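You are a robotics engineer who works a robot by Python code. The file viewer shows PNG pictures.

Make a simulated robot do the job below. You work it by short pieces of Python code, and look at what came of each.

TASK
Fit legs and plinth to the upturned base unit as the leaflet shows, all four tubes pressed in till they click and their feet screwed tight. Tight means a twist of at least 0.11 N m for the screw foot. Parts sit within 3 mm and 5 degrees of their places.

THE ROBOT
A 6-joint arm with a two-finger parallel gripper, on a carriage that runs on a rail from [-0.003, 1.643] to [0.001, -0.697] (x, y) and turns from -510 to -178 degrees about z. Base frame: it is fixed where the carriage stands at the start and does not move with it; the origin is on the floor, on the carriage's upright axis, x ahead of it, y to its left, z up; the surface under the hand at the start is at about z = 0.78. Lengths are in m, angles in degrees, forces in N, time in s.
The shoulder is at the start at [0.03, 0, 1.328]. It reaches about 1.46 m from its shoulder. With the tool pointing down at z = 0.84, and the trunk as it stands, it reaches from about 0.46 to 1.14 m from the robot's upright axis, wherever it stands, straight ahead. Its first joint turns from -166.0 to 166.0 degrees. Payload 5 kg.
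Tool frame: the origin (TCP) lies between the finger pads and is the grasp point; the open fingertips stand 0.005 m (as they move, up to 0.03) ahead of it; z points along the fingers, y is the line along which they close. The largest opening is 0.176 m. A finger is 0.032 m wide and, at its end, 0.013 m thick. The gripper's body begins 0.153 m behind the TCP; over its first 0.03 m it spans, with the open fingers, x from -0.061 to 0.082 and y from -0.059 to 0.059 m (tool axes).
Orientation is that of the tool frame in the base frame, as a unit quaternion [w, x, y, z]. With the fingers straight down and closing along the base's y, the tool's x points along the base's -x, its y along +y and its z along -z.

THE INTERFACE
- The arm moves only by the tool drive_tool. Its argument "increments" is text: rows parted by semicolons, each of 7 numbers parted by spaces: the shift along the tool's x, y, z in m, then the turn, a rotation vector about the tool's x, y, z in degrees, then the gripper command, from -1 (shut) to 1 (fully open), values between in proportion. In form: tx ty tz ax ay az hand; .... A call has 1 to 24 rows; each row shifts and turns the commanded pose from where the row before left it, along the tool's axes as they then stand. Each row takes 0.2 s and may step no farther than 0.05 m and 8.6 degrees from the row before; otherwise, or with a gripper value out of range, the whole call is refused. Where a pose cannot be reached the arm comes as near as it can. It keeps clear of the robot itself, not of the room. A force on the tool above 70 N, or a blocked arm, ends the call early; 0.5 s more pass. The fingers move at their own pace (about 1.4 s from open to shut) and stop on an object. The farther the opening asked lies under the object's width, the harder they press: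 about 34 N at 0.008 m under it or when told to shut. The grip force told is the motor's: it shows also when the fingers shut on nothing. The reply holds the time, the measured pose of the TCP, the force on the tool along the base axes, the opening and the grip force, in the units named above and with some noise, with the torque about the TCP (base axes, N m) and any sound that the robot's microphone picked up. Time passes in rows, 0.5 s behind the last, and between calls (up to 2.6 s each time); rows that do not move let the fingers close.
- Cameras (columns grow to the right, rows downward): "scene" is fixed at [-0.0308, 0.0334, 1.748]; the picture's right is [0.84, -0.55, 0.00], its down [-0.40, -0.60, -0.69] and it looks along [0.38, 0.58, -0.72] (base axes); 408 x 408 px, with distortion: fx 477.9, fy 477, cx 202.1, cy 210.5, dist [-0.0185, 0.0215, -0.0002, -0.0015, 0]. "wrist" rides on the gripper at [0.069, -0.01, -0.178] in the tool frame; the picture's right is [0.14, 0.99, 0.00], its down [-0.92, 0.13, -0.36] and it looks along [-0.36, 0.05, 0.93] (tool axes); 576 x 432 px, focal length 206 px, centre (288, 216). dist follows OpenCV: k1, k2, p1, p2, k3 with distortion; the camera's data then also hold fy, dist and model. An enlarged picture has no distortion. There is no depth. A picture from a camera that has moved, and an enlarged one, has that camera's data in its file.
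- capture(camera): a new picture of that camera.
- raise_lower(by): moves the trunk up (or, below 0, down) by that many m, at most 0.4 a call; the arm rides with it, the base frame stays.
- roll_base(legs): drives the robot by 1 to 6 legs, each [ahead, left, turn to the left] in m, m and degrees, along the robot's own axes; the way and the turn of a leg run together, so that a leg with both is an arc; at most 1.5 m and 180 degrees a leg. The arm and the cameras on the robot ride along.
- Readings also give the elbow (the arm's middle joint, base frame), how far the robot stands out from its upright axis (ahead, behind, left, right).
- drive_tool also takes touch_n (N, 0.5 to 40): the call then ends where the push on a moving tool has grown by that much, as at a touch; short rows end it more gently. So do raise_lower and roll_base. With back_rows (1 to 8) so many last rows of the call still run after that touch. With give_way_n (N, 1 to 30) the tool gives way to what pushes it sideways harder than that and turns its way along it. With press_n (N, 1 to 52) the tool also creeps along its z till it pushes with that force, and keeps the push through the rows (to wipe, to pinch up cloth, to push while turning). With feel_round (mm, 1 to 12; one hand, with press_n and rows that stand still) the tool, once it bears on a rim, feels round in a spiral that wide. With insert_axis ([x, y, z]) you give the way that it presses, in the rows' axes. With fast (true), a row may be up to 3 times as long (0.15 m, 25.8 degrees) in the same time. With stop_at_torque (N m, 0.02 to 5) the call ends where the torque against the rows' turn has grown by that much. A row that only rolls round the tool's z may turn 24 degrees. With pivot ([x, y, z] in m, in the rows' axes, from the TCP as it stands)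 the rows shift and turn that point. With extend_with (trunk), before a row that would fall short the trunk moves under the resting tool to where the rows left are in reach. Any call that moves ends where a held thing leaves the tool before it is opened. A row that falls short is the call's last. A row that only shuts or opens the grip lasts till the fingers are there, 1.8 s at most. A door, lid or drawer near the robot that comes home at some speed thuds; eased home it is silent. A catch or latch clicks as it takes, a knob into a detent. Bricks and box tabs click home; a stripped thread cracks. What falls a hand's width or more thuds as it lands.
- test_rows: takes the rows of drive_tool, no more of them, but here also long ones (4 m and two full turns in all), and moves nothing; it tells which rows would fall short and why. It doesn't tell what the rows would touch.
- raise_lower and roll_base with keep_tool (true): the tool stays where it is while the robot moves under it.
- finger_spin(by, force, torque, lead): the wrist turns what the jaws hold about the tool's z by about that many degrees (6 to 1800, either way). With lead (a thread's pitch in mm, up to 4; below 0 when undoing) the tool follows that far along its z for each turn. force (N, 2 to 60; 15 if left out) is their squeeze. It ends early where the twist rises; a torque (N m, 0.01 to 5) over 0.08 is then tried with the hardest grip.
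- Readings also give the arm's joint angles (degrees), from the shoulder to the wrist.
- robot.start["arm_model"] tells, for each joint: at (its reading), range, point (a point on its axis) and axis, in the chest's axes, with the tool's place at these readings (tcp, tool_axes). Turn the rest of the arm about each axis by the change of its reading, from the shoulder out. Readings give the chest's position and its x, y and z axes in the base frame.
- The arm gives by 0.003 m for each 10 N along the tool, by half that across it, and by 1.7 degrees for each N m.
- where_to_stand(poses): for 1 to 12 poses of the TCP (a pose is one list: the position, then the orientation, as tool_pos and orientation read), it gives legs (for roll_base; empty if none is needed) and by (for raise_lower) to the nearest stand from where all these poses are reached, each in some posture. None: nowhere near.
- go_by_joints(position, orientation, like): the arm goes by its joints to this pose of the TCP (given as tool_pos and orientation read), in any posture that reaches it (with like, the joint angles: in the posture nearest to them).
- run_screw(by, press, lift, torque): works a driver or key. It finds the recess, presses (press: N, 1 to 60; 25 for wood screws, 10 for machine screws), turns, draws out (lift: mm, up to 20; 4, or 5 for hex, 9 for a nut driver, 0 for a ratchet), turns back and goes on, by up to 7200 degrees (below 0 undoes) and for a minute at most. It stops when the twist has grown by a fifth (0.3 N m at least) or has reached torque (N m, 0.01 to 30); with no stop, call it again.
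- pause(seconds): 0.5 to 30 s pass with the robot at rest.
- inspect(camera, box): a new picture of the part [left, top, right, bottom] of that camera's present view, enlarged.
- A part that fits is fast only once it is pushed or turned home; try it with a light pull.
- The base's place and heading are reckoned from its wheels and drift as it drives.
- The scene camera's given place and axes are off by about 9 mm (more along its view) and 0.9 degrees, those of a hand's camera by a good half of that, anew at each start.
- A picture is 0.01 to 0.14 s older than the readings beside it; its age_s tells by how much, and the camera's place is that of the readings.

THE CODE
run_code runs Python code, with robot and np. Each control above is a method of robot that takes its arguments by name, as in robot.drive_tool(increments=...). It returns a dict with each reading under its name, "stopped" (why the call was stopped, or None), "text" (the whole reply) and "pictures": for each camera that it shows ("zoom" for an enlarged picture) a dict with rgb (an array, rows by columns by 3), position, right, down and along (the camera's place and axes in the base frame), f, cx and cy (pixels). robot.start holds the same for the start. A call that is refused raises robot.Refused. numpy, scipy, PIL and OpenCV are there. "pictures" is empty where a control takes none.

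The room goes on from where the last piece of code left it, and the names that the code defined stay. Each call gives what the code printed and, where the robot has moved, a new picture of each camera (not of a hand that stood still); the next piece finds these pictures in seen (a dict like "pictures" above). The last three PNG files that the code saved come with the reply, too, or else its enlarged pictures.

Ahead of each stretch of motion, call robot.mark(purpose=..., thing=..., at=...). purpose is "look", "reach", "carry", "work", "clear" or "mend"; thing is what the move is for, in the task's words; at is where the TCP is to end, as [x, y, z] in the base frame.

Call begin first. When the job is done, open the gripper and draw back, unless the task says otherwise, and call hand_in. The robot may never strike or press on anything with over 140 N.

Request:
begin()

```text
The code runs in /workdir/runs/start0.
time: 0.0
tool_pos: [0.6743, 0.1161, 1.1367]
orientation: [0.0, 0.0, 1.0, 0.0]
wrist_force: [-0.6, 0.0, 0.3]
torque: [0.03, -0.01, -0.05]
grip_width: 0.1759
grip_force: 0.1
joint angles: [-10.2, 32.0, 0.0, 118.3, 0.0, 29.7, 10.2]
elbow: [0.4067, 0.0693, 1.857]
trunk travel left (down, up): [-0.295, 0.055]
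robot x, y, heading: [0.0009, 0.0003, -0.1]
stands out: [0.738, 0.247, 1.873, 0.928]
chest position: [-0.0007, 0.0003, 1.3278]
chest axes: [[1.0, 0.0, 0.0], [0.0, 1.0, 0.0], [0.0, 0.0, 1.0]]
at 0 s; pictures: scene, wrist
```

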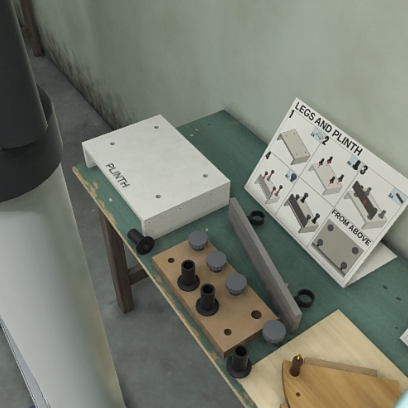

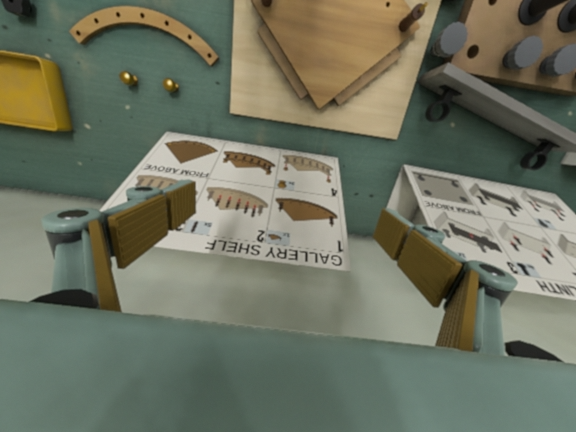

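```python
import numpy as np, json
from PIL import Image
print({k:(v if k not in('pictures',) else None) for k,v in robot.start.items()})
for k,v in robot.start['pictures'].items():
    print(k,{a:b for a,b in v.items() if a!='rgb'})
def zoom(cam,box,name=None):
    r=robot.inspect(camera=cam,box=box)
    p=r['pictures']['zoom']
    if name: Image.fromarray(p['rgb']).save(name)
    return p
z1=zoom('scene',[240,90,408,290],'a.png')
z2=zoom('scene',[70,100,250,280],'b.png')
z3=zoom('scene',[140,200,330,390],'c.png')
print({a:b for a,b in z1.items() if a!='rgb'}, z1['rgb'].shape)
```

```text
{'stopped': None, 'text': 'time: 0.0\ntool_pos: [0.6743, 0.1161, 1.1367]\norientation: [0.0, 0.0, 1.0, 0.0]\nwrist_force: [-0.6, 0.0, 0.3]\ntorque: [0.03, -0.01, -0.05]\ngrip_width: 0.1759\ngrip_force: 0.1\njoint angles: [-10.2, 32.0, 0.0, 118.3, 0.0, 29.7, 10.2]\nelbow: [0.4067, 0.0693, 1.857]\ntrunk travel left (down, up): [-0.295, 0.055]\nrobot x, y, heading: [0.0009, 0.0003, -0.1]\nstands out: [0.738, 0.247, 1.873, 0.928]\nchest position: [-0.0007, 0.0003, 1.3278]\nchest axes: [[1.0, 0.0, 0.0], [0.0, 1.0, 0.0], [0.0, 0.0, 1.0]]', 'time': 0.0, 'tool_pos': [0.6743, 0.1161, 1.1367], 'orientation': [0.0, 0.0, 1.0, 0.0], 'wrist_force': [-0.6, 0.0, 0.3], 'torque': [0.03, -0.01, -0.05], 'grip_width': 0.1759, 'grip_force': 0.1, 'joint angles': [-10.2, 32.0, 0.0, 118.3, 0.0, 29.7, 10.2], 'elbow': [0.4067, 0.0693, 1.857], 'trunk travel left (down, up)': [-0.295, 0.055], 'robot x, y, heading': [0.0009, 0.0003, -0.1], 'stands out': [0.738, 0.247, 1.873, 0.928], 'chest position': [-0.0007, 0.0003, 1.3278], 'chest axes': [[1.0, 0.0, 0.0], [0.0, 1.0, 0.0], [0.0, 0.0, 1.0]], 'pictures': None, 'arm_model': {'at': [-10.23, 32.01, 0.0, 118.28, 0.0, 29.71, 10.23], 'range': [[-164.0, 164.0], [-84.0, 118.0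], [0.0, 0.0], [2.0, 147.0], [-164.0, 164.0], [-115.0, 115.0], [-172.0, 172.0]], 'point': [[0.03, 0.0, -0.178], [0.03, 0.0, 0.0], [0.1317, 0.0184, 0.1652], [0.4065, 0.068, 0.527], [0.5183, 0.0882, 0.4185], [0.6743, 0.1163, 0.1407], [0.6743, 0.1163, 0.0707]], 'axis': [[0.0, 0.0, -1.0], [-0.1777, 0.9841, 0.0], [0.0, 0.0, 0.0], [-0.1777, 0.9841, 0.0], [0.4877, 0.088, -0.8686], [-0.1777, 0.9841, 0.0], [-0.0001, 0.0, -1.0]], 'slides': [False, False, False, False, False, False, False], 'tcp': [0.6743, 0.1163, -0.1923], 'tool_axes': [[-1.0, -0.0001, 0.0001], [-0.0001, 1.0, 0.0], [-0.0001, 0.0, -1.0]]}}
scene {'position': array([-0.0308,  0.0334,  1.748 ]), 'right': array([ 0.8353, -0.5497,  0.    ]), 'down': array([-0.3961, -0.6019, -0.6934]), 'along': array([ 0.3812,  0.5792, -0.7206]), 'f': 477.9, 'cx': 202.1, 'cy': 210.5, 'fy': 477.0, 'dist': array([-0.0185,  0.0215, -0.0002, -0.0015,  0.    ]), 'model': 'radial', 'age_s': 0.115}
wrist {'position': array([0.6055, 0.1061, 1.3126]), 'right': array([-0.1389,  0.9903,  0.    ]), 'down': array([0.9229, 0.1295, 0.3627]), 'along': array([ 0.3592,  0.0504, -0.9319]), 'f': 206.2, 'cx': 288.0, 'cy': 216.0, 'age_s': 0.048}
{'position': array([-0.0308,  0.0334,  1.748 ]), 'right': array([ 0.8353, -0.5497,  0.    ]), 'down': array([-0.3961, -0.6019, -0.6934]), 'along': array([ 0.3812,  0.5792, -0.7206]), 'f': 968.8, 'cx': -23.1, 'cy': 245.7, 'age_s': 0.115} (408, 408, 3)
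at 0 s; pictures: a.png, b.png, c.png
```

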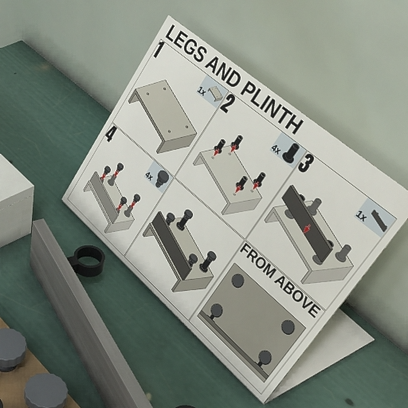

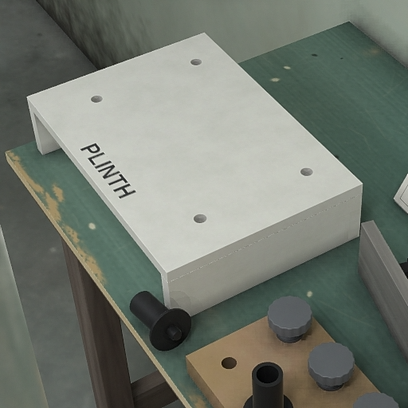

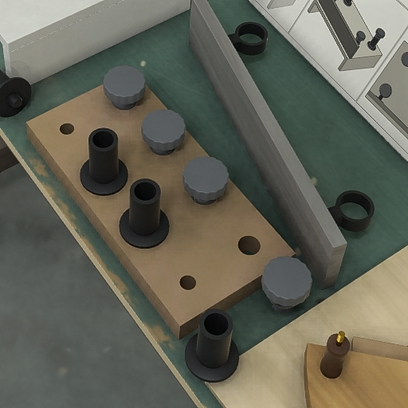

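```python
def zoom(cam,box,name=None,size=None):
    r=robot.inspect(camera=cam,box=box)
    p=r['pictures']['zoom']
    if name:
        im=Image.fromarray(p['rgb'])
        if size: im=im.resize((size,int(size*im.size[1]/im.size[0])),Image.LANCZOS)
        im.save(name)
    return p
z=zoom('scene',[270,100,350,180],'a.png',900)
z=zoom('scene',[330,150,408,228],'b.png',900)
z=zoom('scene',[245,150,335,240],'c.png',900)
```

```text
at 0 s; pictures: a.png, b.png, c.png
```

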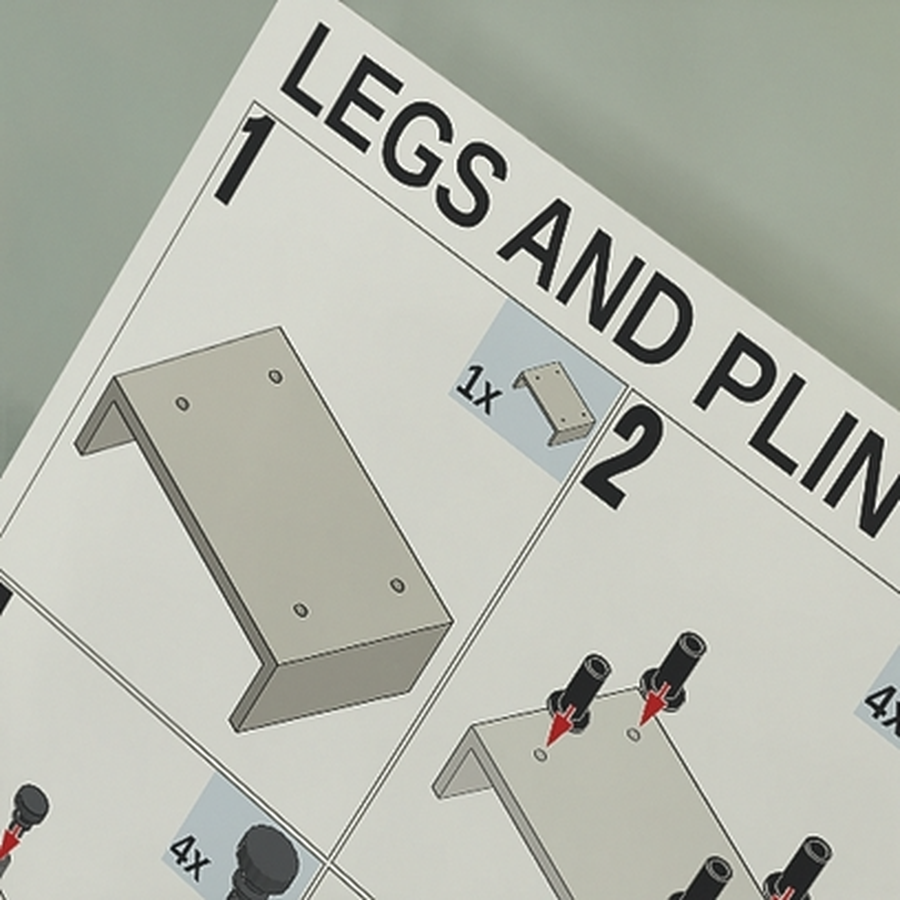

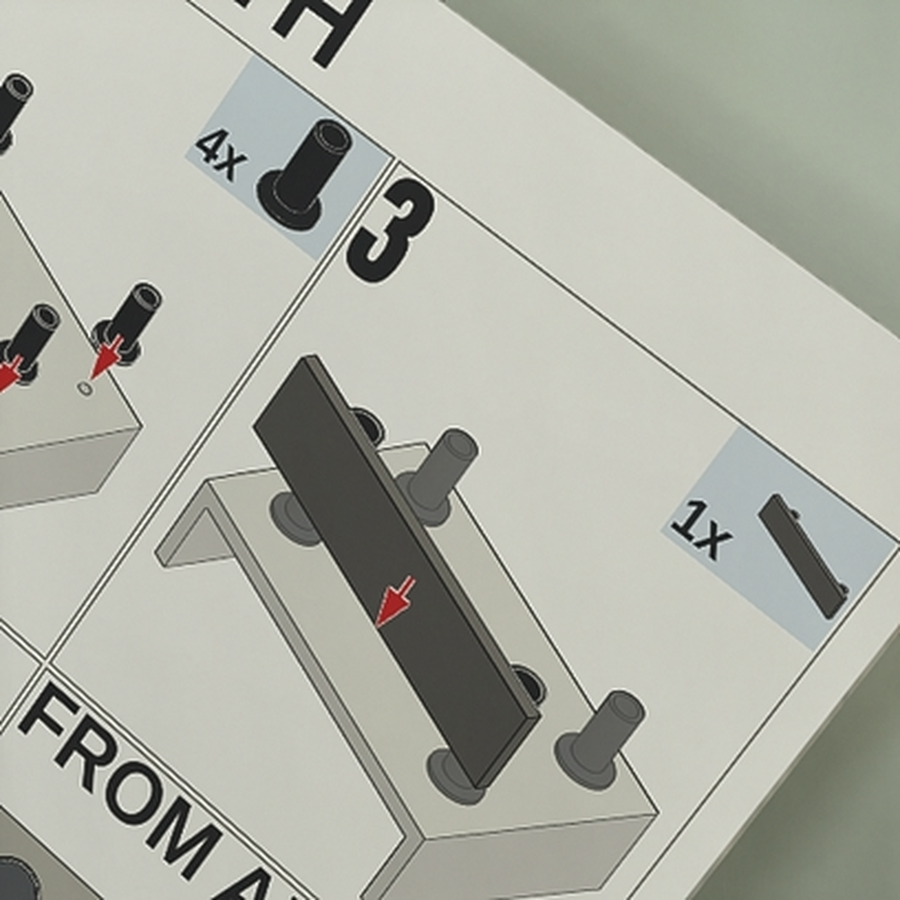

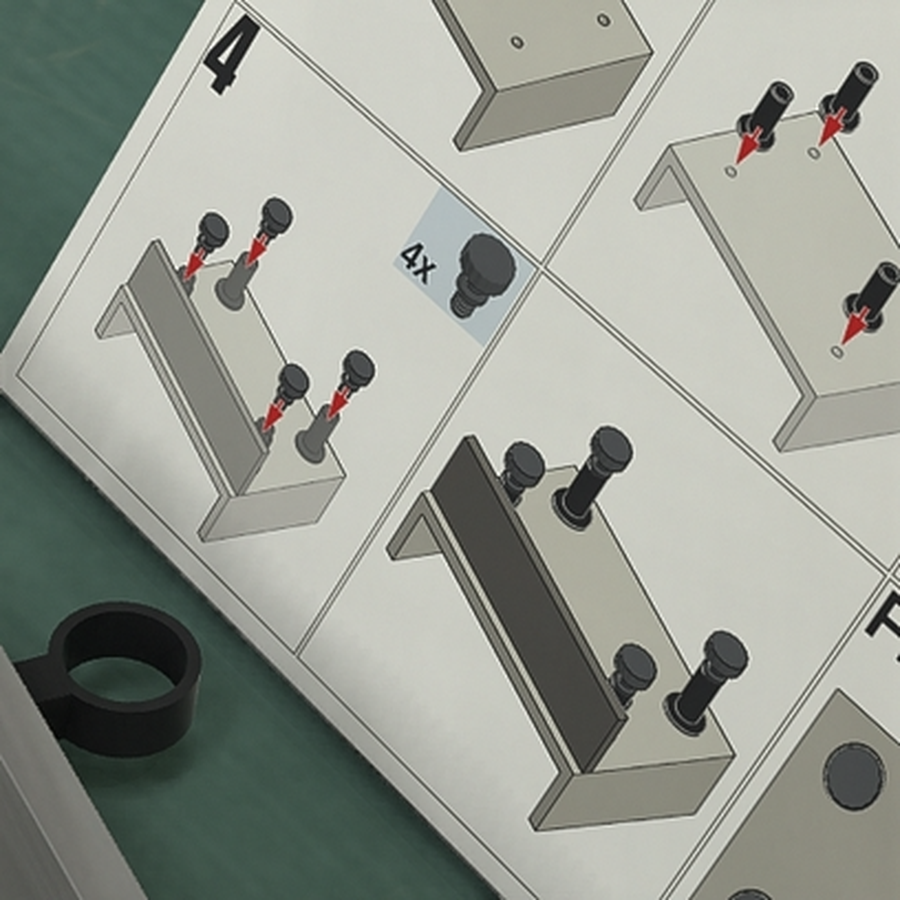

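```python
z=zoom('scene',[305,205,385,285],'a.png',900)
z=zoom('scene',[115,210,185,280],'b.png',900)
z=zoom('scene',[215,305,295,385],'c.png',900)
```

```text
at 0 s; pictures: a.png, b.png, c.png
```

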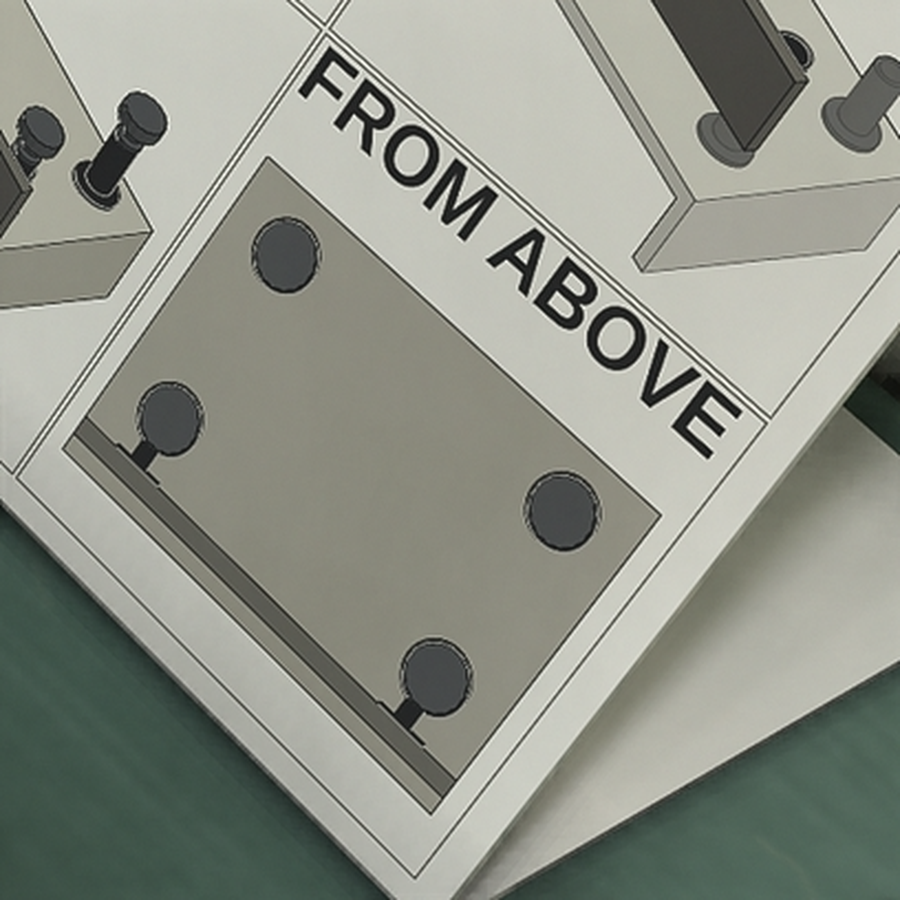

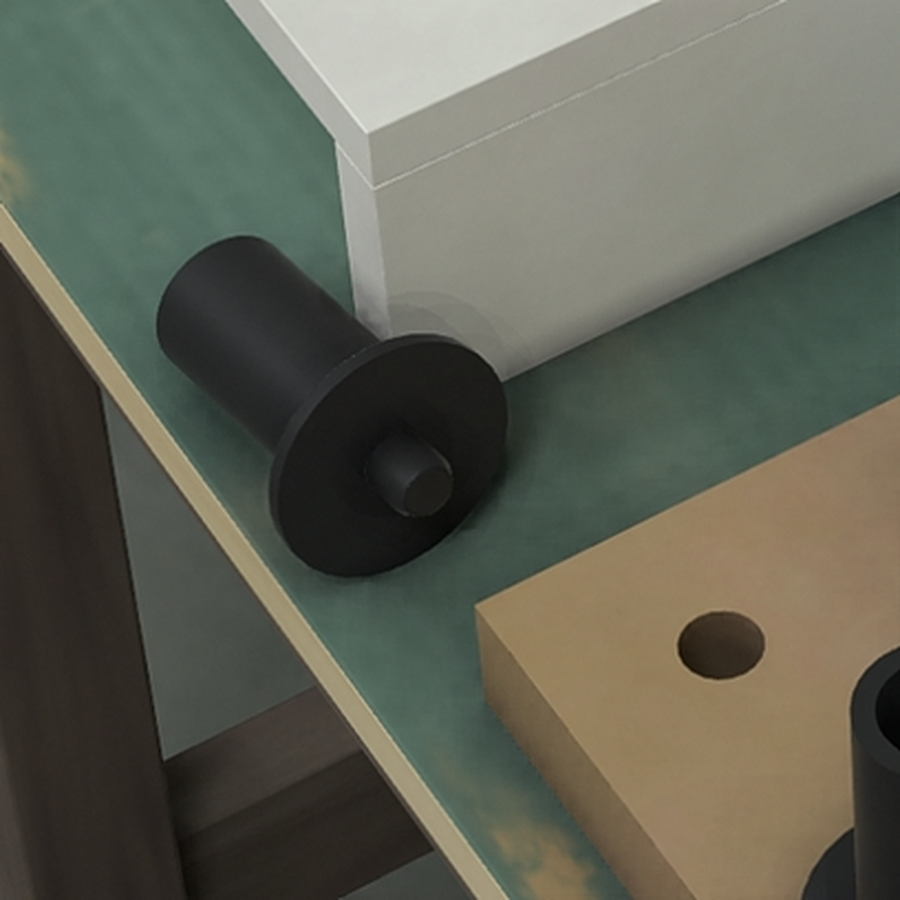

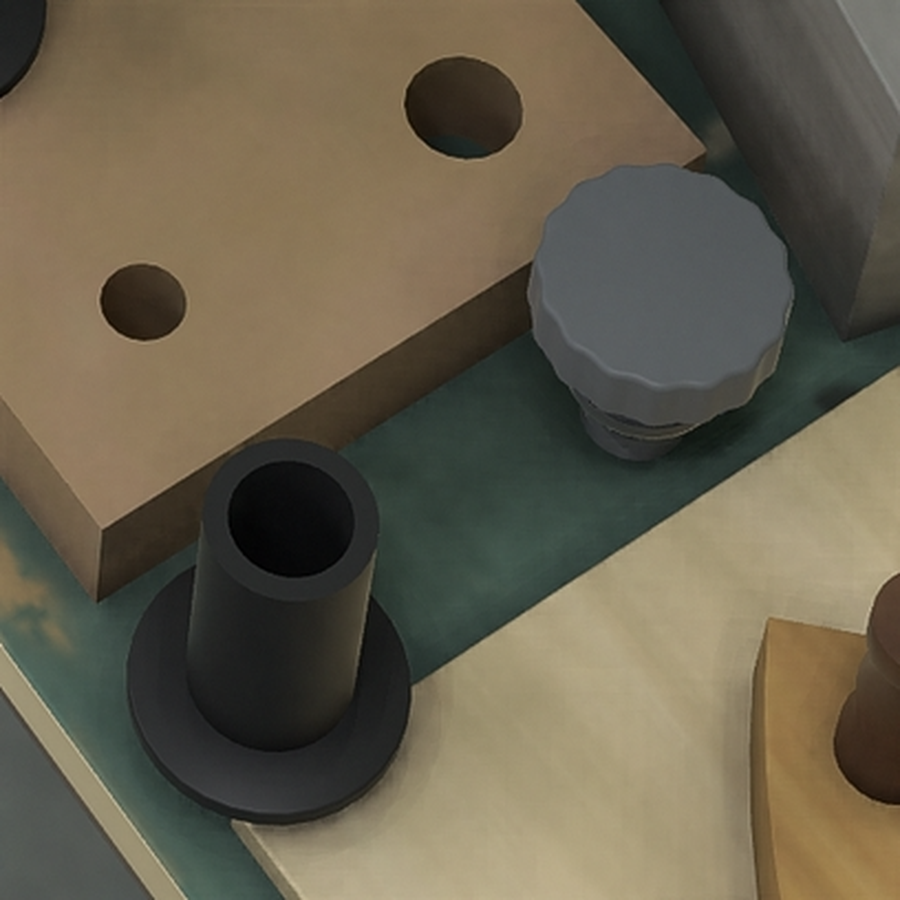

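```python
import cv2
from scipy.spatial.transform import Rotation as Rot
def ray(p,u,v):
    x=(u-p['cx'])/p['f']; y=(v-p['cy'])/p.get('fy',p['f'])
    if 'dist' in p:
        K=np.array([[p['f'],0,p['cx']],[0,p['fy'],p['cy']],[0,0,1]])
        x,y=cv2.undistortPoints(np.array([[[u,v]]],float),K,np.array(p['dist']))[0,0]
    d=np.array(p['along'])+x*np.array(p['right'])+y*np.array(p['down'])
    return np.array(p['position']),d/np.linalg.norm(d)
def onz(p,u,v,z):
    o,d=ray(p,u,v); return o+d*(z-o[2])/d[2]
def proj(p,X):
    d=np.array(X)-p['position']
    c=np.array([d@p['right'],d@p['down'],d@p['along']])
    x,y=c[0]/c[2],c[1]/c[2]
    if 'dist' in p:
        k1,k2,p1,p2,k3=p['dist']; r2=x*x+y*y; s=1+k1*r2+k2*r2*r2
        x,y=x*s+2*p1*x*y+p2*(r2+2*x*x), y*s+p1*(r2+2*y*y)+2*p2*x*y
    return np.array([p['cx']+p['f']*x,p['cy']+p.get('fy',p['f'])*y])
def tri(rays):
    A=np.zeros((3,3));b=np.zeros(3)
    for o,d in rays:
        M=np.eye(3)-np.outer(d,d);A+=M;b+=M@o
    X=np.linalg.solve(A,b)
    return X,[np.linalg.norm(np.cross(X-o,d)) for o,d in rays]
w1=zoom('wrist',[400,0,576,176],'a.png',1000)
print(w1['rgb'].shape,{a:b for a,b in w1.items() if a!='rgb'})
s0=robot.start['pictures']['scene']; w0=robot.start['pictures']['wrist']
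Image.fromarray(s0['rgb']).resize((1224,1224),Image.LANCZOS).save('b.png')
Image.fromarray(w0['rgb']).resize((1152,864),Image.LANCZOS).save('c.png')
```

```text
(432, 576, 3) {'position': array([0.6055, 0.1061, 1.3126]), 'right': array([-0.1389,  0.9903,  0.    ]), 'down': array([0.9229, 0.1295, 0.3627]), 'along': array([ 0.3592,  0.0504, -0.9319]), 'f': 506.1, 'cx': -130.9, 'cy': 530.2, 'age_s': 0.048}
at 0 s; pictures: a.png, b.png, c.png
```

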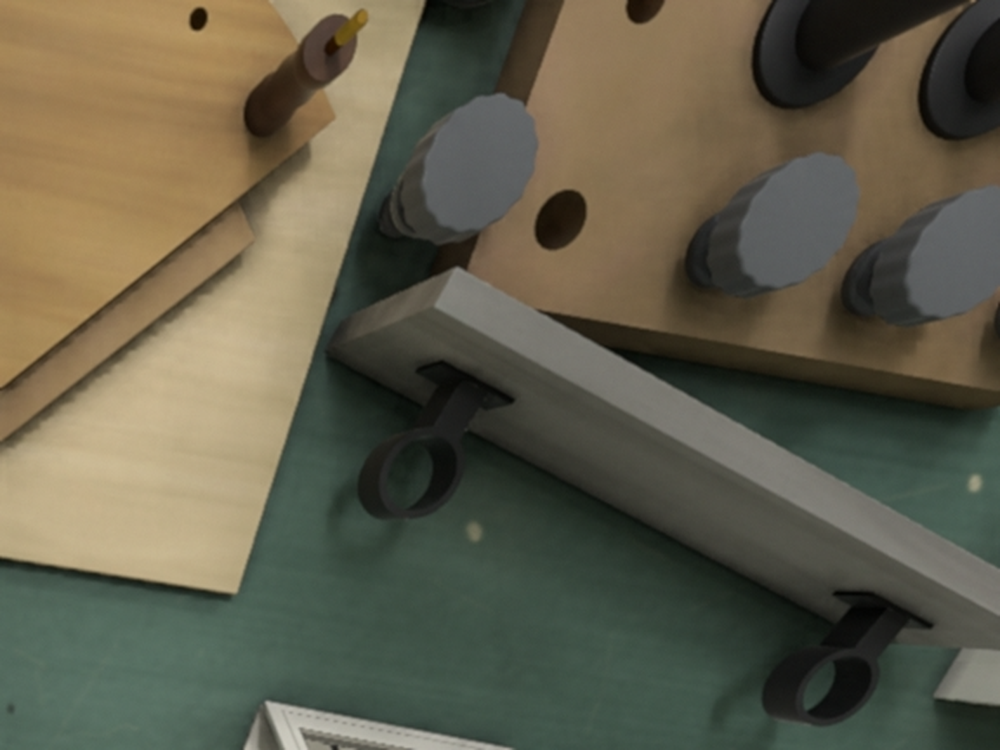

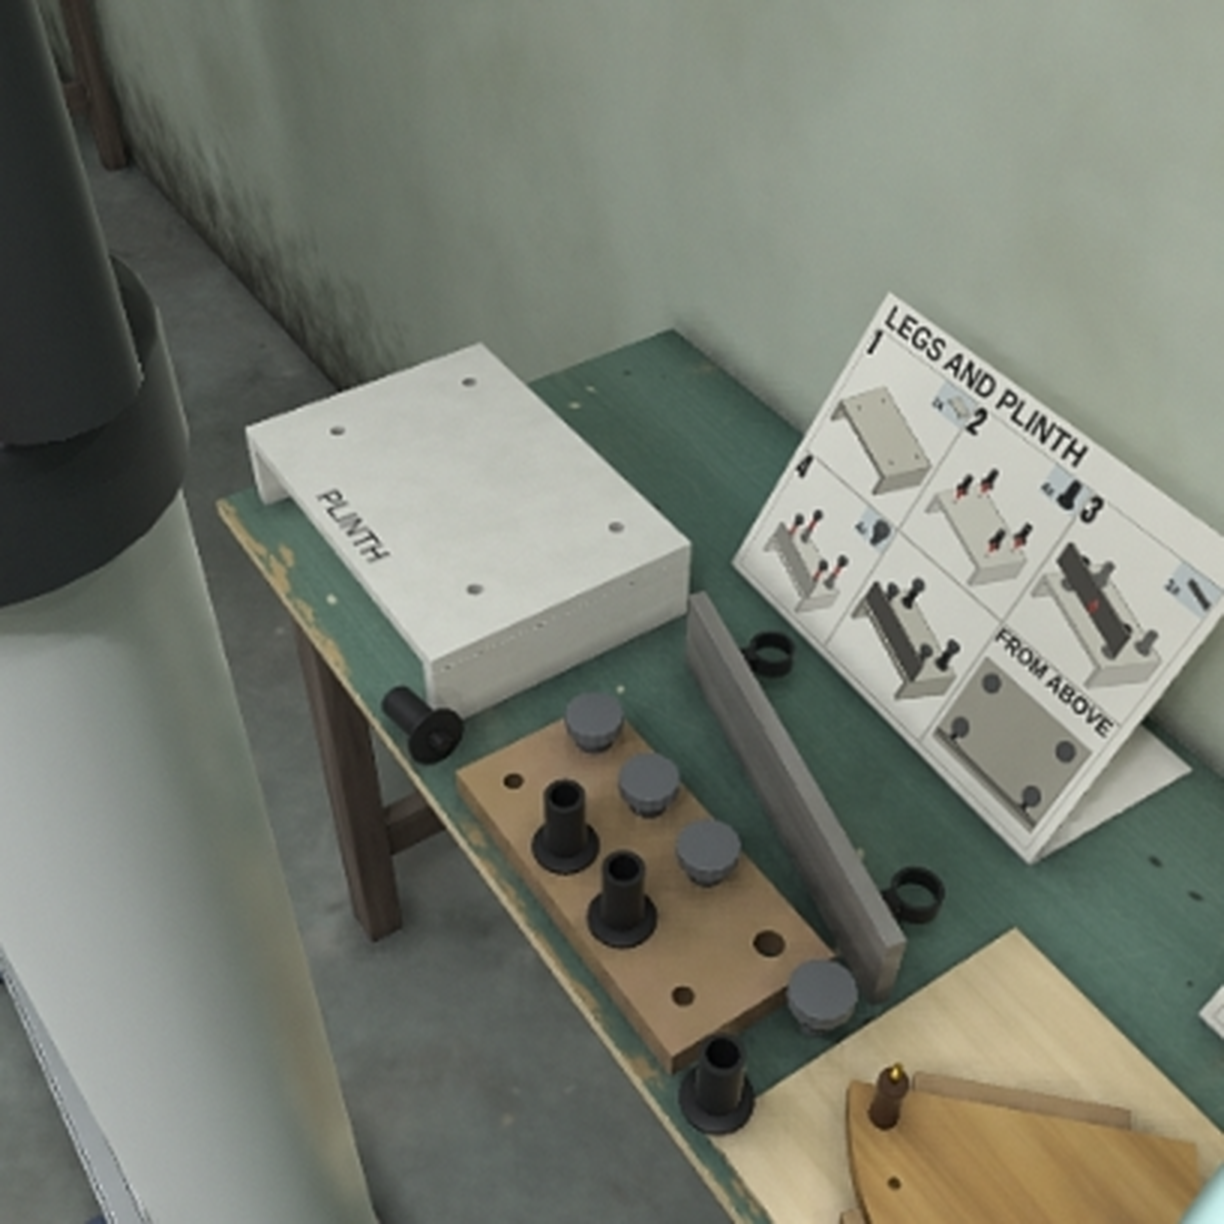

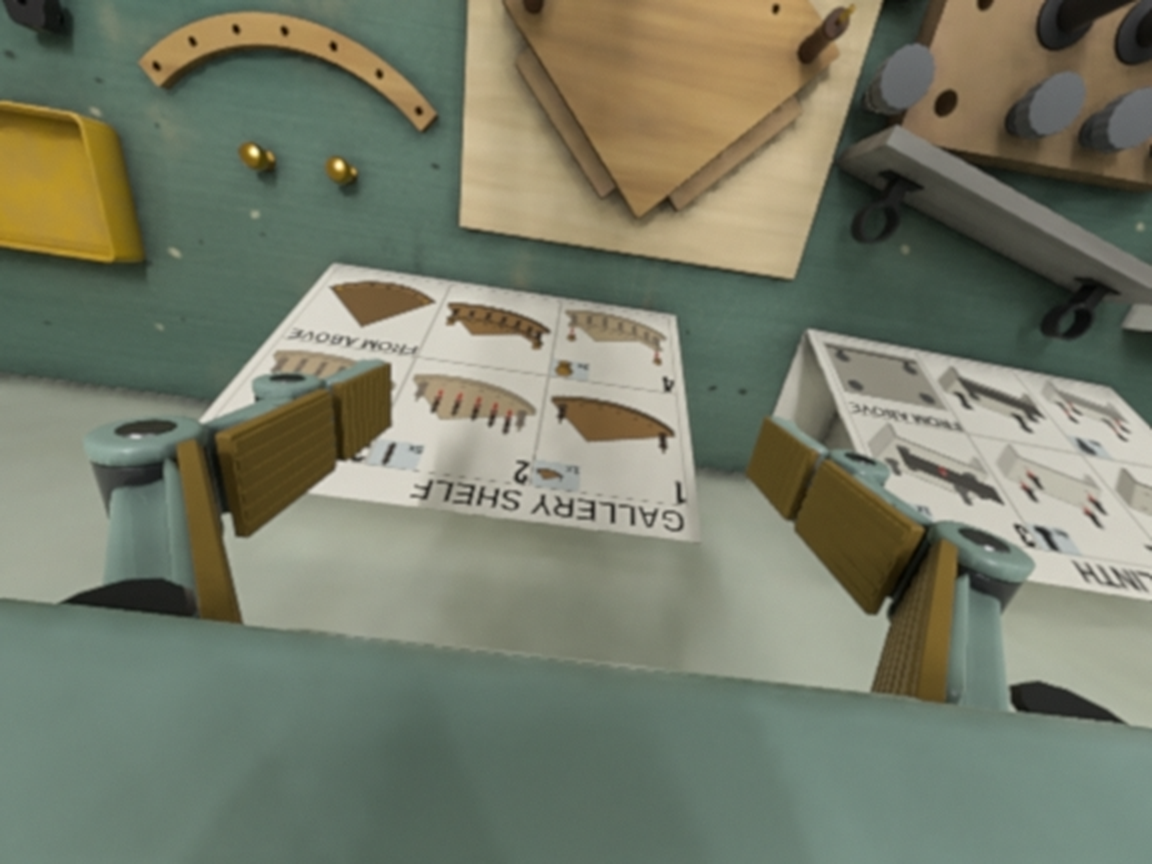

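```python
np.set_printoptions(precision=4,suppress=True)
k=576/1000
def T(s,w,zoomw=False):
    r2=ray(w1,w[0]*k,w[1]*k) if zoomw else ray(w0,w[0]/2,w[1]/2)
    return tri([ray(s0,s[0]/3,s[1]/3),r2])
print('mat',T((1016,929),(237,595),1))
print('leaflet',T((1030,863),(267,702),1))
print('tray hole',T((768,942),(561,219),1))
print('tray hole small',T((683,996),(645,3),1))
print('plinth top ringside',T((905,937),(435,308),1))
print('plinth top frontside',T((884,949),(458,268),1))
print('foot loose',T((822,988),(481,163),1))
print('foot 3',T((709,846),(798,222),1))
print('ring1',T((917,889),(423,472),1))
print('ring2',T((771,648),(840,683),1))
print('gold',T((897,1068),(361,16),1))
for n,(u,v) in dict(c1=(247,429),c2=(481,344),c3=(690,546),c4=(430,661),h1=(337,430),h2=(469,382),h3=(616,527),h4=(475,589)).items():
    print(n,onz(s0,u/3,v/3,0.85))
for n,(u,v) in dict(b4=(433,718),b3=(688,610),b1=(266,504),tab1=(218,502),tab2=(672,329),tab3=(750,1224),tube=(420,725),ts=(716,1100)).items():
    print(n,onz(s0,u/3,v/3,0.78))
```

```text
mat (array([0.5767, 0.3694, 0.7731]), [np.float64(0.002408948707636634), np.float64(0.0024089487076368087)])
leaflet (array([0.6323, 0.4088, 0.7711]), [np.float64(0.001847124309566493), np.float64(0.0018471243095662879)])
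tray hole (array([0.3942, 0.4557, 0.7989]), [np.float64(0.0014770326188836543), np.float64(0.0014770326188836)])
tray hole small (array([0.3142, 0.4555, 0.7982]), [np.float64(0.002690808550470512), np.float64(0.0026908085504704577)])
plinth top ringside (array([0.4546, 0.3796, 0.8529]), [np.float64(0.0005545790047637972), np.float64(0.0005545790047638007)])
plinth top frontside (array([0.4379, 0.3835, 0.8496]), [np.float64(0.0023036089933405612), np.float64(0.0023036089933403453)])
foot loose (array([0.3911, 0.3922, 0.8261]), [np.float64(0.0017702918809430561), np.float64(0.0017702918809427257)])
foot 3 (array([0.3945, 0.5355, 0.8331]), [np.float64(0.0031673410511619524), np.float64(0.0031673410511619524)])
ring1 (array([0.5102, 0.4214, 0.8183]), [np.float64(0.001793344105103485), np.float64(0.001793344105103535)])
ring2 (array([0.5759, 0.6873, 0.8172]), [np.float64(0.003354478972215383), np.float64(0.0033544789722152342)])
gold (array([0.3741, 0.3011, 0.8707]), [np.float64(0.0012970793238795593), np.float64(0.0012970793238795558)])
c1 [0.298  1.1907 0.85  ]
c2 [0.5684 1.1894 0.85  ]
c3 [0.569  0.8043 0.85  ]
c4 [0.2995 0.8086 0.85  ]
h1 [0.373  1.1394 0.85  ]
h2 [0.5237 1.1368 0.85  ]
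h3 [0.5265 0.8637 0.85  ]
h4 [0.3752 0.8639 0.85  ]
b4 [0.2946 0.8068 0.78  ]
b3 [0.5618 0.7925 0.78  ]
b1 [0.2899 1.1549 0.78  ]
tab1 [0.25  1.185 0.78 ]
tab2 [0.8182 1.1825 0.78  ]
tab3 [0.258  0.2961 0.78  ]
tube [0.2811 0.806  0.78  ]
ts [0.2912 0.38   0.78  ]
at 0 s; pictures: none, as the robot has not moved
```

```python
SZ={}
def szoom(name,u,v,h=34,f=None,size=816):
    p=zoom('scene',[u-h,v-h,u+h,v+h],f,size); SZ[name]=p; return p
szoom('T23',198,288,34,'a.png'); szoom('F23',222,266,34,'b.png'); szoom('T4',142,240,34,'c.png')
szoom('T1F1',256,350,34)
print({a:b for a,b in SZ['T4'].items() if a!='rgb'})
# finger geometry from wrist picture
def Rq(q): return Rot.from_quat([q[1],q[2],q[3],q[0]]).as_matrix()
R0=Rq(robot.start['orientation']);P0=np.array(robot.start['tool_pos'])
for y,pts in ((-0.088,[(388,362),(391,424),(340,461),(330,385),(218,436),(240,535),(335,465)]),(0.088,[(765,420),(748,467),(790,519),(820,455),(925,532),(875,613)])):
    for u,v in pts:
        o,d=ray(w0,u/2,v/2); o=R0.T@(o-P0); d=R0.T@d
        print((u,v),o+d*(y-o[1])/d[1])
```

```text
{'position': array([-0.0308,  0.0334,  1.748 ]), 'right': array([ 0.8353, -0.5497,  0.    ]), 'down': array([-0.3961, -0.6019, -0.6934]), 'along': array([ 0.3812,  0.5792, -0.7206]), 'f': 2862.9, 'cx': 563.8, 'cy': 26.8, 'age_s': 0.115}
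(388, 362) [ 0.0198 -0.088   0.0073]
(391, 424) [-0.0106 -0.088   0.0089]
(340, 461) [-0.0086 -0.088  -0.0365]
(330, 385) [ 0.0215 -0.088  -0.0391]
(218, 436) [ 0.0216 -0.088  -0.0863]
(240, 535) [-0.0069 -0.088  -0.0853]
(335, 465) [-0.0086 -0.088  -0.0399]
(765, 420) [0.0162 0.088  0.0086]
(748, 467) [-0.0096  0.088   0.0102]
(790, 519) [-0.011   0.088  -0.0342]
(820, 455) [ 0.0188  0.088  -0.0371]
(925, 532) [ 0.0192  0.088  -0.086 ]
(875, 613) [-0.01    0.088  -0.0841]
at 0 s; pictures: a.png, b.png, c.png
```

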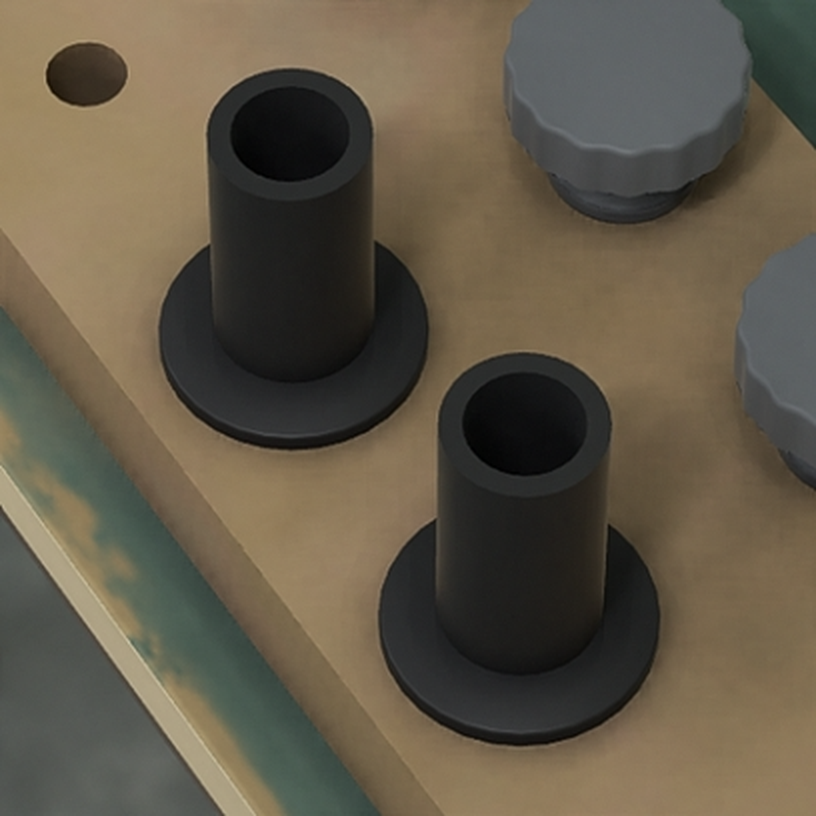

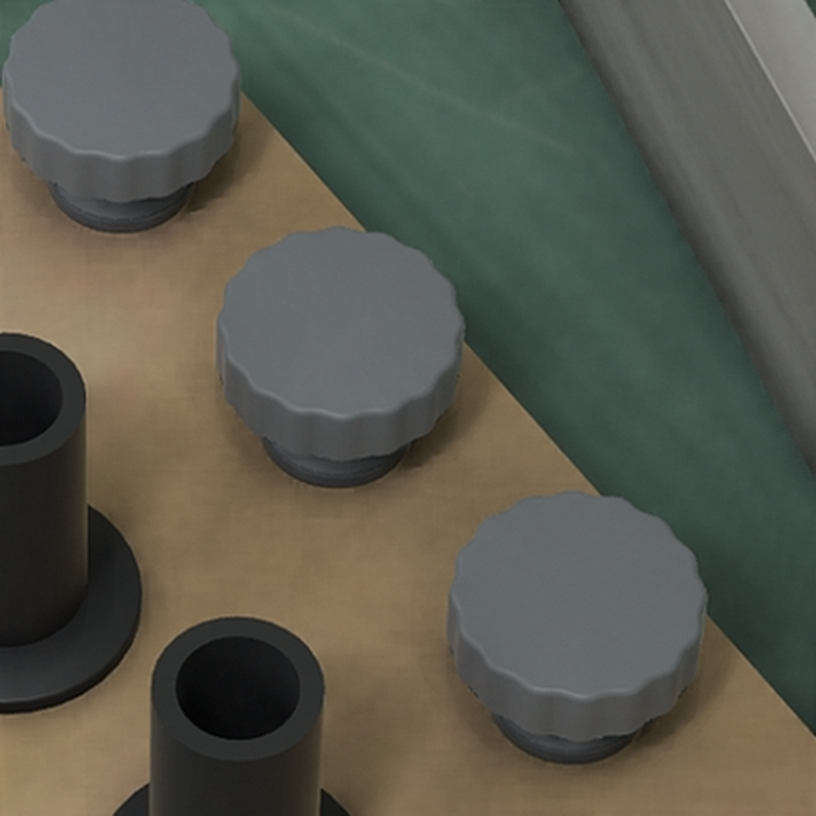

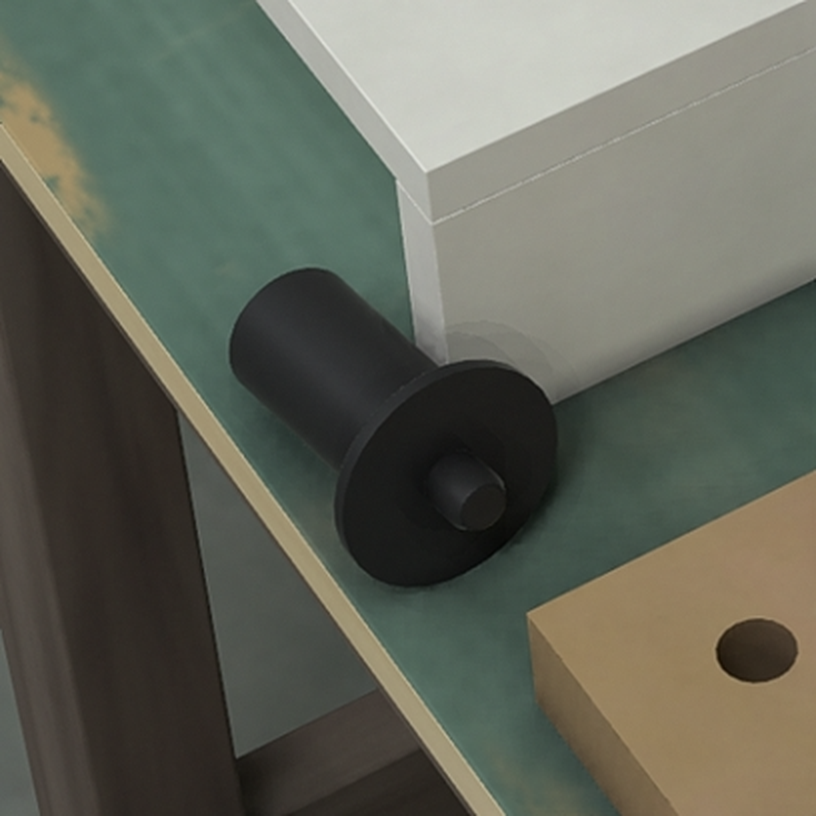

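```python
from scipy.optimize import least_squares
from scipy.ndimage import map_coordinates, gaussian_filter
def basis(n):
    n=np.array(n,float);n/=np.linalg.norm(n)
    a=np.array([1.,0,0]) if abs(n[0])<0.9 else np.array([0,1.,0])
    a=a-n*(a@n);a/=np.linalg.norm(a);return a,np.cross(n,a),n
def circ(c,r,n=(0,0,1),N=120):
    a,b,n=basis(n);t=np.linspace(0,2*np.pi,N,endpoint=False)
    return np.array(c)+r*(np.outer(np.cos(t),a)+np.outer(np.sin(t),b))
def projN(p,X):
    d=np.atleast_2d(X)-p['position']
    x=(d@p['right'])/(d@p['along']);y=(d@p['down'])/(d@p['along'])
    if 'dist' in p:
        k1,k2,p1,p2,k3=p['dist']; r2=x*x+y*y; s=1+k1*r2+k2*r2*r2
        x,y=x*s+2*p1*x*y+p2*(r2+2*x*x), y*s+p1*(r2+2*y*y)+2*p2*x*y
    return np.c_[p['cx']+p['f']*x,p['cy']+p.get('fy',p['f'])*y]
def circres(p,pts,c,r,n=(0,0,1)):
    # pixel distance of points to the projected circle
    E=projN(p,circ(c,r,n,720)); out=[]
    for q in pts:
        i=np.argmin(((E-q)**2).sum(1)); t=E[(i+1)%720]-E[i-1]; t/=np.linalg.norm(t)
        out.append(t[0]*(q[1]-E[i][1])-t[1]*(q[0]-E[i][0]))
    return np.array(out)
def draw(p,curves,name,scale=2,pts=(),gain=1.0):
    im=cv2.resize(p['rgb'],None,fx=scale,fy=scale,interpolation=cv2.INTER_CUBIC)
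    if gain!=1: im=(255*(im/255.)**(1/gain)).astype(np.uint8)
    im=np.ascontiguousarray(im)
    for C in curves:
        E=projN(p,C)*scale-0.5
        cv2.polylines(im,[np.round(E*16).astype(np.int32)],True,(255,40,40),1,cv2.LINE_AA,4)
    for X in pts:
        e=projN(p,X)[0]*scale-0.5; cv2.drawMarker(im,(int(round(e[0])),int(round(e[1]))),(0,255,255),cv2.MARKER_CROSS,10,1)
    Image.fromarray(im).save(name)
p=SZ['T23']; A=lambda *a: np.array(a,float)/2
zt=0.80
def f(x):
    cx,cy,ro,ri,rf,H,tf=x
    return np.r_[circres(p,A((207,134),(374,134),(290,68),(290,200)),(cx,cy,zt+H),ro),
      circres(p,A((231,134),(350,134),(290,86),(290,182)),(cx,cy,zt+H),ri),
      circres(p,A((159,330),(429,328),(294,437)),(cx,cy,zt+tf),rf),
      circres(p,A((294,448)),(cx,cy,zt),rf),circres(p,A((293,382)),(cx,cy,zt+tf),ro)]
c=onz(p,147,167,zt)
s=least_squares(f,[c[0],c[1],.017,.012,.028,.06,.004],x_scale=0.001);print(s.x,np.abs(s.fun).max())
ro,ri,rf,H,tf=s.x[2:]
print('T2',onz(p,525/2,424/2,zt+H),'T3',onz(p,290.5/2,134/2,zt+H),'hole',onz(p,87/2,74/2,zt), np.linalg.norm(onz(p,46/2,74/2,zt)-onz(p,128/2,74/2,zt)))
p=SZ['T4']
def f(x):
    c=np.array(x[:3]);az,el,Lp,rp=x[3:]
    n=np.array([np.cos(el)*np.cos(az),np.cos(el)*np.sin(az),np.sin(el)])
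    low=lambda cc,r: cc[2]-r*np.sqrt(1-n[2]**2)
    return np.r_[circres(p,A((417,587),(557,440),(520,540),(345,510),(400,410),(490,369),(365,460)),c,rf,n),
       circres(p,A((335,505),(480,360),(370,418),(430,373)),c+n*tf,rf,n),
       circres(p,A((230,348),(312,267),(255,295),(238,315),(280,276)),c+n*H,ro,n),
       circres(p,A((461,512),(505,503),(488,485),(478,530)),c-n*Lp,rp,n),
       (low(c,rf)-0.776)*3000,(low(c+n*H,ro)-0.776)*3000]
c=onz(p,225,238,0.803)
s=least_squares(f,[*c,1.57,-0.18,0.015,0.005],x_scale=[.001]*3+[.02,.02,.001,.001]);print(s.x,np.degrees(s.x[3:5]),np.abs(s.fun).max())
c=s.x[:3];az,el=s.x[3:5];n=np.array([np.cos(el)*np.cos(az),np.cos(el)*np.sin(az),np.sin(el)])
draw(p,[circ(c,rf,n),circ(c+n*tf,rf,n),circ(c+n*H,ro,n),circ(c-n*s.x[5],s.x[6],n),circ(c,.0075,n)],'a.png',2,gain=1.6)
print('mouth',c+n*H)
for zz in (0.845,0.85,0.855): print('corner top',onz(p,427/2,173/2,zz))
print('side bottom pts',onz(p,553/2,404/2,0.776),onz(p,816/2,280/2,0.776))
```

```text
[0.3125 0.6136 0.0159 0.0115 0.0274 0.066  0.005 ] 1.6877709719510976
T2 [0.3131 0.5328 0.866 ] T3 [0.3125 0.6133 0.866 ] hole [0.311  0.6934 0.8   ] 0.017164021483816752
[ 0.2795  0.7668  0.8024  1.6709 -0.1512  0.0113  0.0056] [95.7346 -8.6623] 2.3641257907380857
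mouth [0.273  0.8317 0.7925]
corner top [0.3018 0.8121 0.845 ]
corner top [0.2999 0.8078 0.85  ]
corner top [0.2981 0.8035 0.855 ]
side bottom pts [0.3171 0.7946 0.776 ] [0.3851 0.794  0.776 ]
at 0 s; pictures: a.png
```

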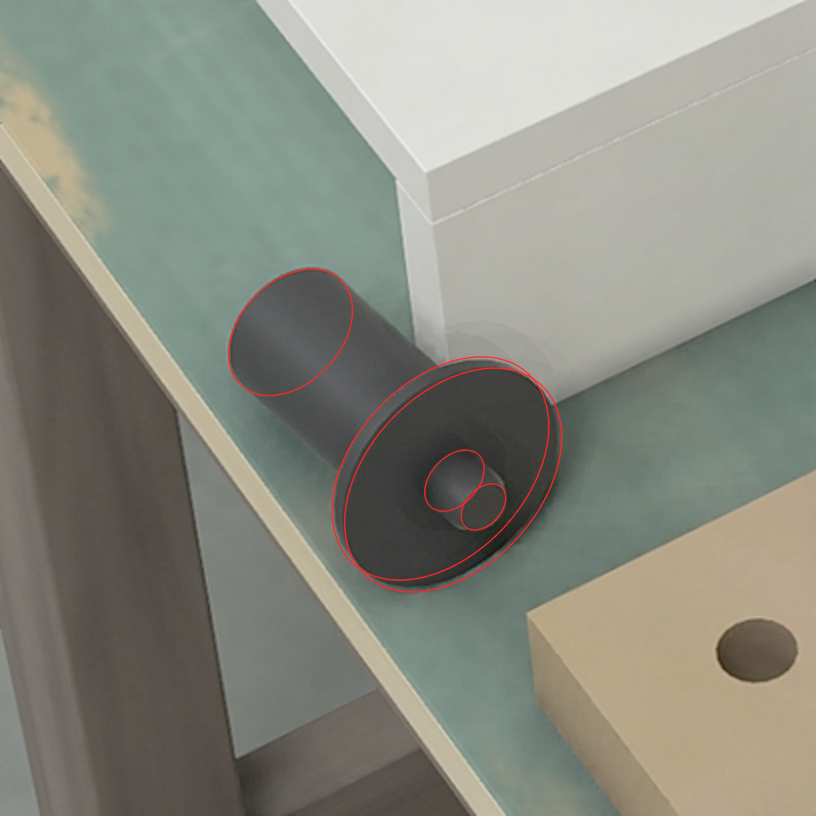

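```python
p=SZ['T1F1']; draw(p,[], 'a.png',2,gain=1.4)
szoom('R1',300,305,34,'b.png'); szoom('R2',248,218,34,'c.png')
from scipy.spatial.transform import Slerp
def qR(R):
    q=Rot.from_matrix(R).as_quat(); return [float(q[3]),float(q[0]),float(q[1]),float(q[2])]
def Rdown(yaw=0): return Rot.from_euler('z',yaw,degrees=True).as_matrix()@np.diag([-1.,1,-1])
def gcmd(w): return float(np.clip(w/0.176*2-1,-1,1))
def rows_from(P,R,poses):
    out=[]
    for (p,r,g) in poses:
        d=R.T@(np.array(p)-P); a=np.degrees(Rot.from_matrix(R.T@r).as_rotvec())
        out.append(' '.join('%.5f'%x for x in d)+' '+' '.join('%.3f'%x for x in a)+' %.4f'%g)
        P=np.array(p);R=r
    return '; '.join(out)
for tgt in ([0.29,0.38,0.95],[0.29,0.38,0.86],[0.516,0.849,0.93],[0.28,0.765,0.82],[0.366,1.12,0.93]):
    r=robot.test_rows(increments=rows_from(P0,R0,[(tgt,Rdown(0),0)])); print(tgt,r['text'])
print(robot.where_to_stand(poses=[[0.514,1.117,0.93,0,0,1,0],[0.514,1.117,1.03,0,0,1,0],[0.313,0.533,0.85,0,0,1,0],[0.313,0.533,0.98,0,0,1,0]])['text'])
print(robot.where_to_stand(poses=[[0.514,1.117,0.93,0,0,1,0],[0.29,0.38,0.85,0,0,1,0],[0.366,1.12,0.93,0,0,1,0]])['text'])
```

```text
[0.29, 0.38, 0.95] every row is in reach
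[0.29, 0.38, 0.86] every row is in reach
[0.516, 0.849, 0.93] every row is in reach
[0.28, 0.765, 0.82] every row is in reach
[0.366, 1.12, 0.93] would fall short: row 1 (row 1: the arm is stretched; short by 0.059 m and 0.0 degrees; no clear posture reaches the last pose from here; it does with the tool turned by [30.0, 0.0, 0.0] degrees about the base axes; with extend_with the robot looks for a place from which the rows are in reach)
legs: [[-0.0016, 0.9017, 0.0]]
by: 0.0
legs: [[-0.0013, 0.75, 0.0]]
by: 0.0
at 0 s; pictures: scene, wrist, a.png, b.png, c.png
```

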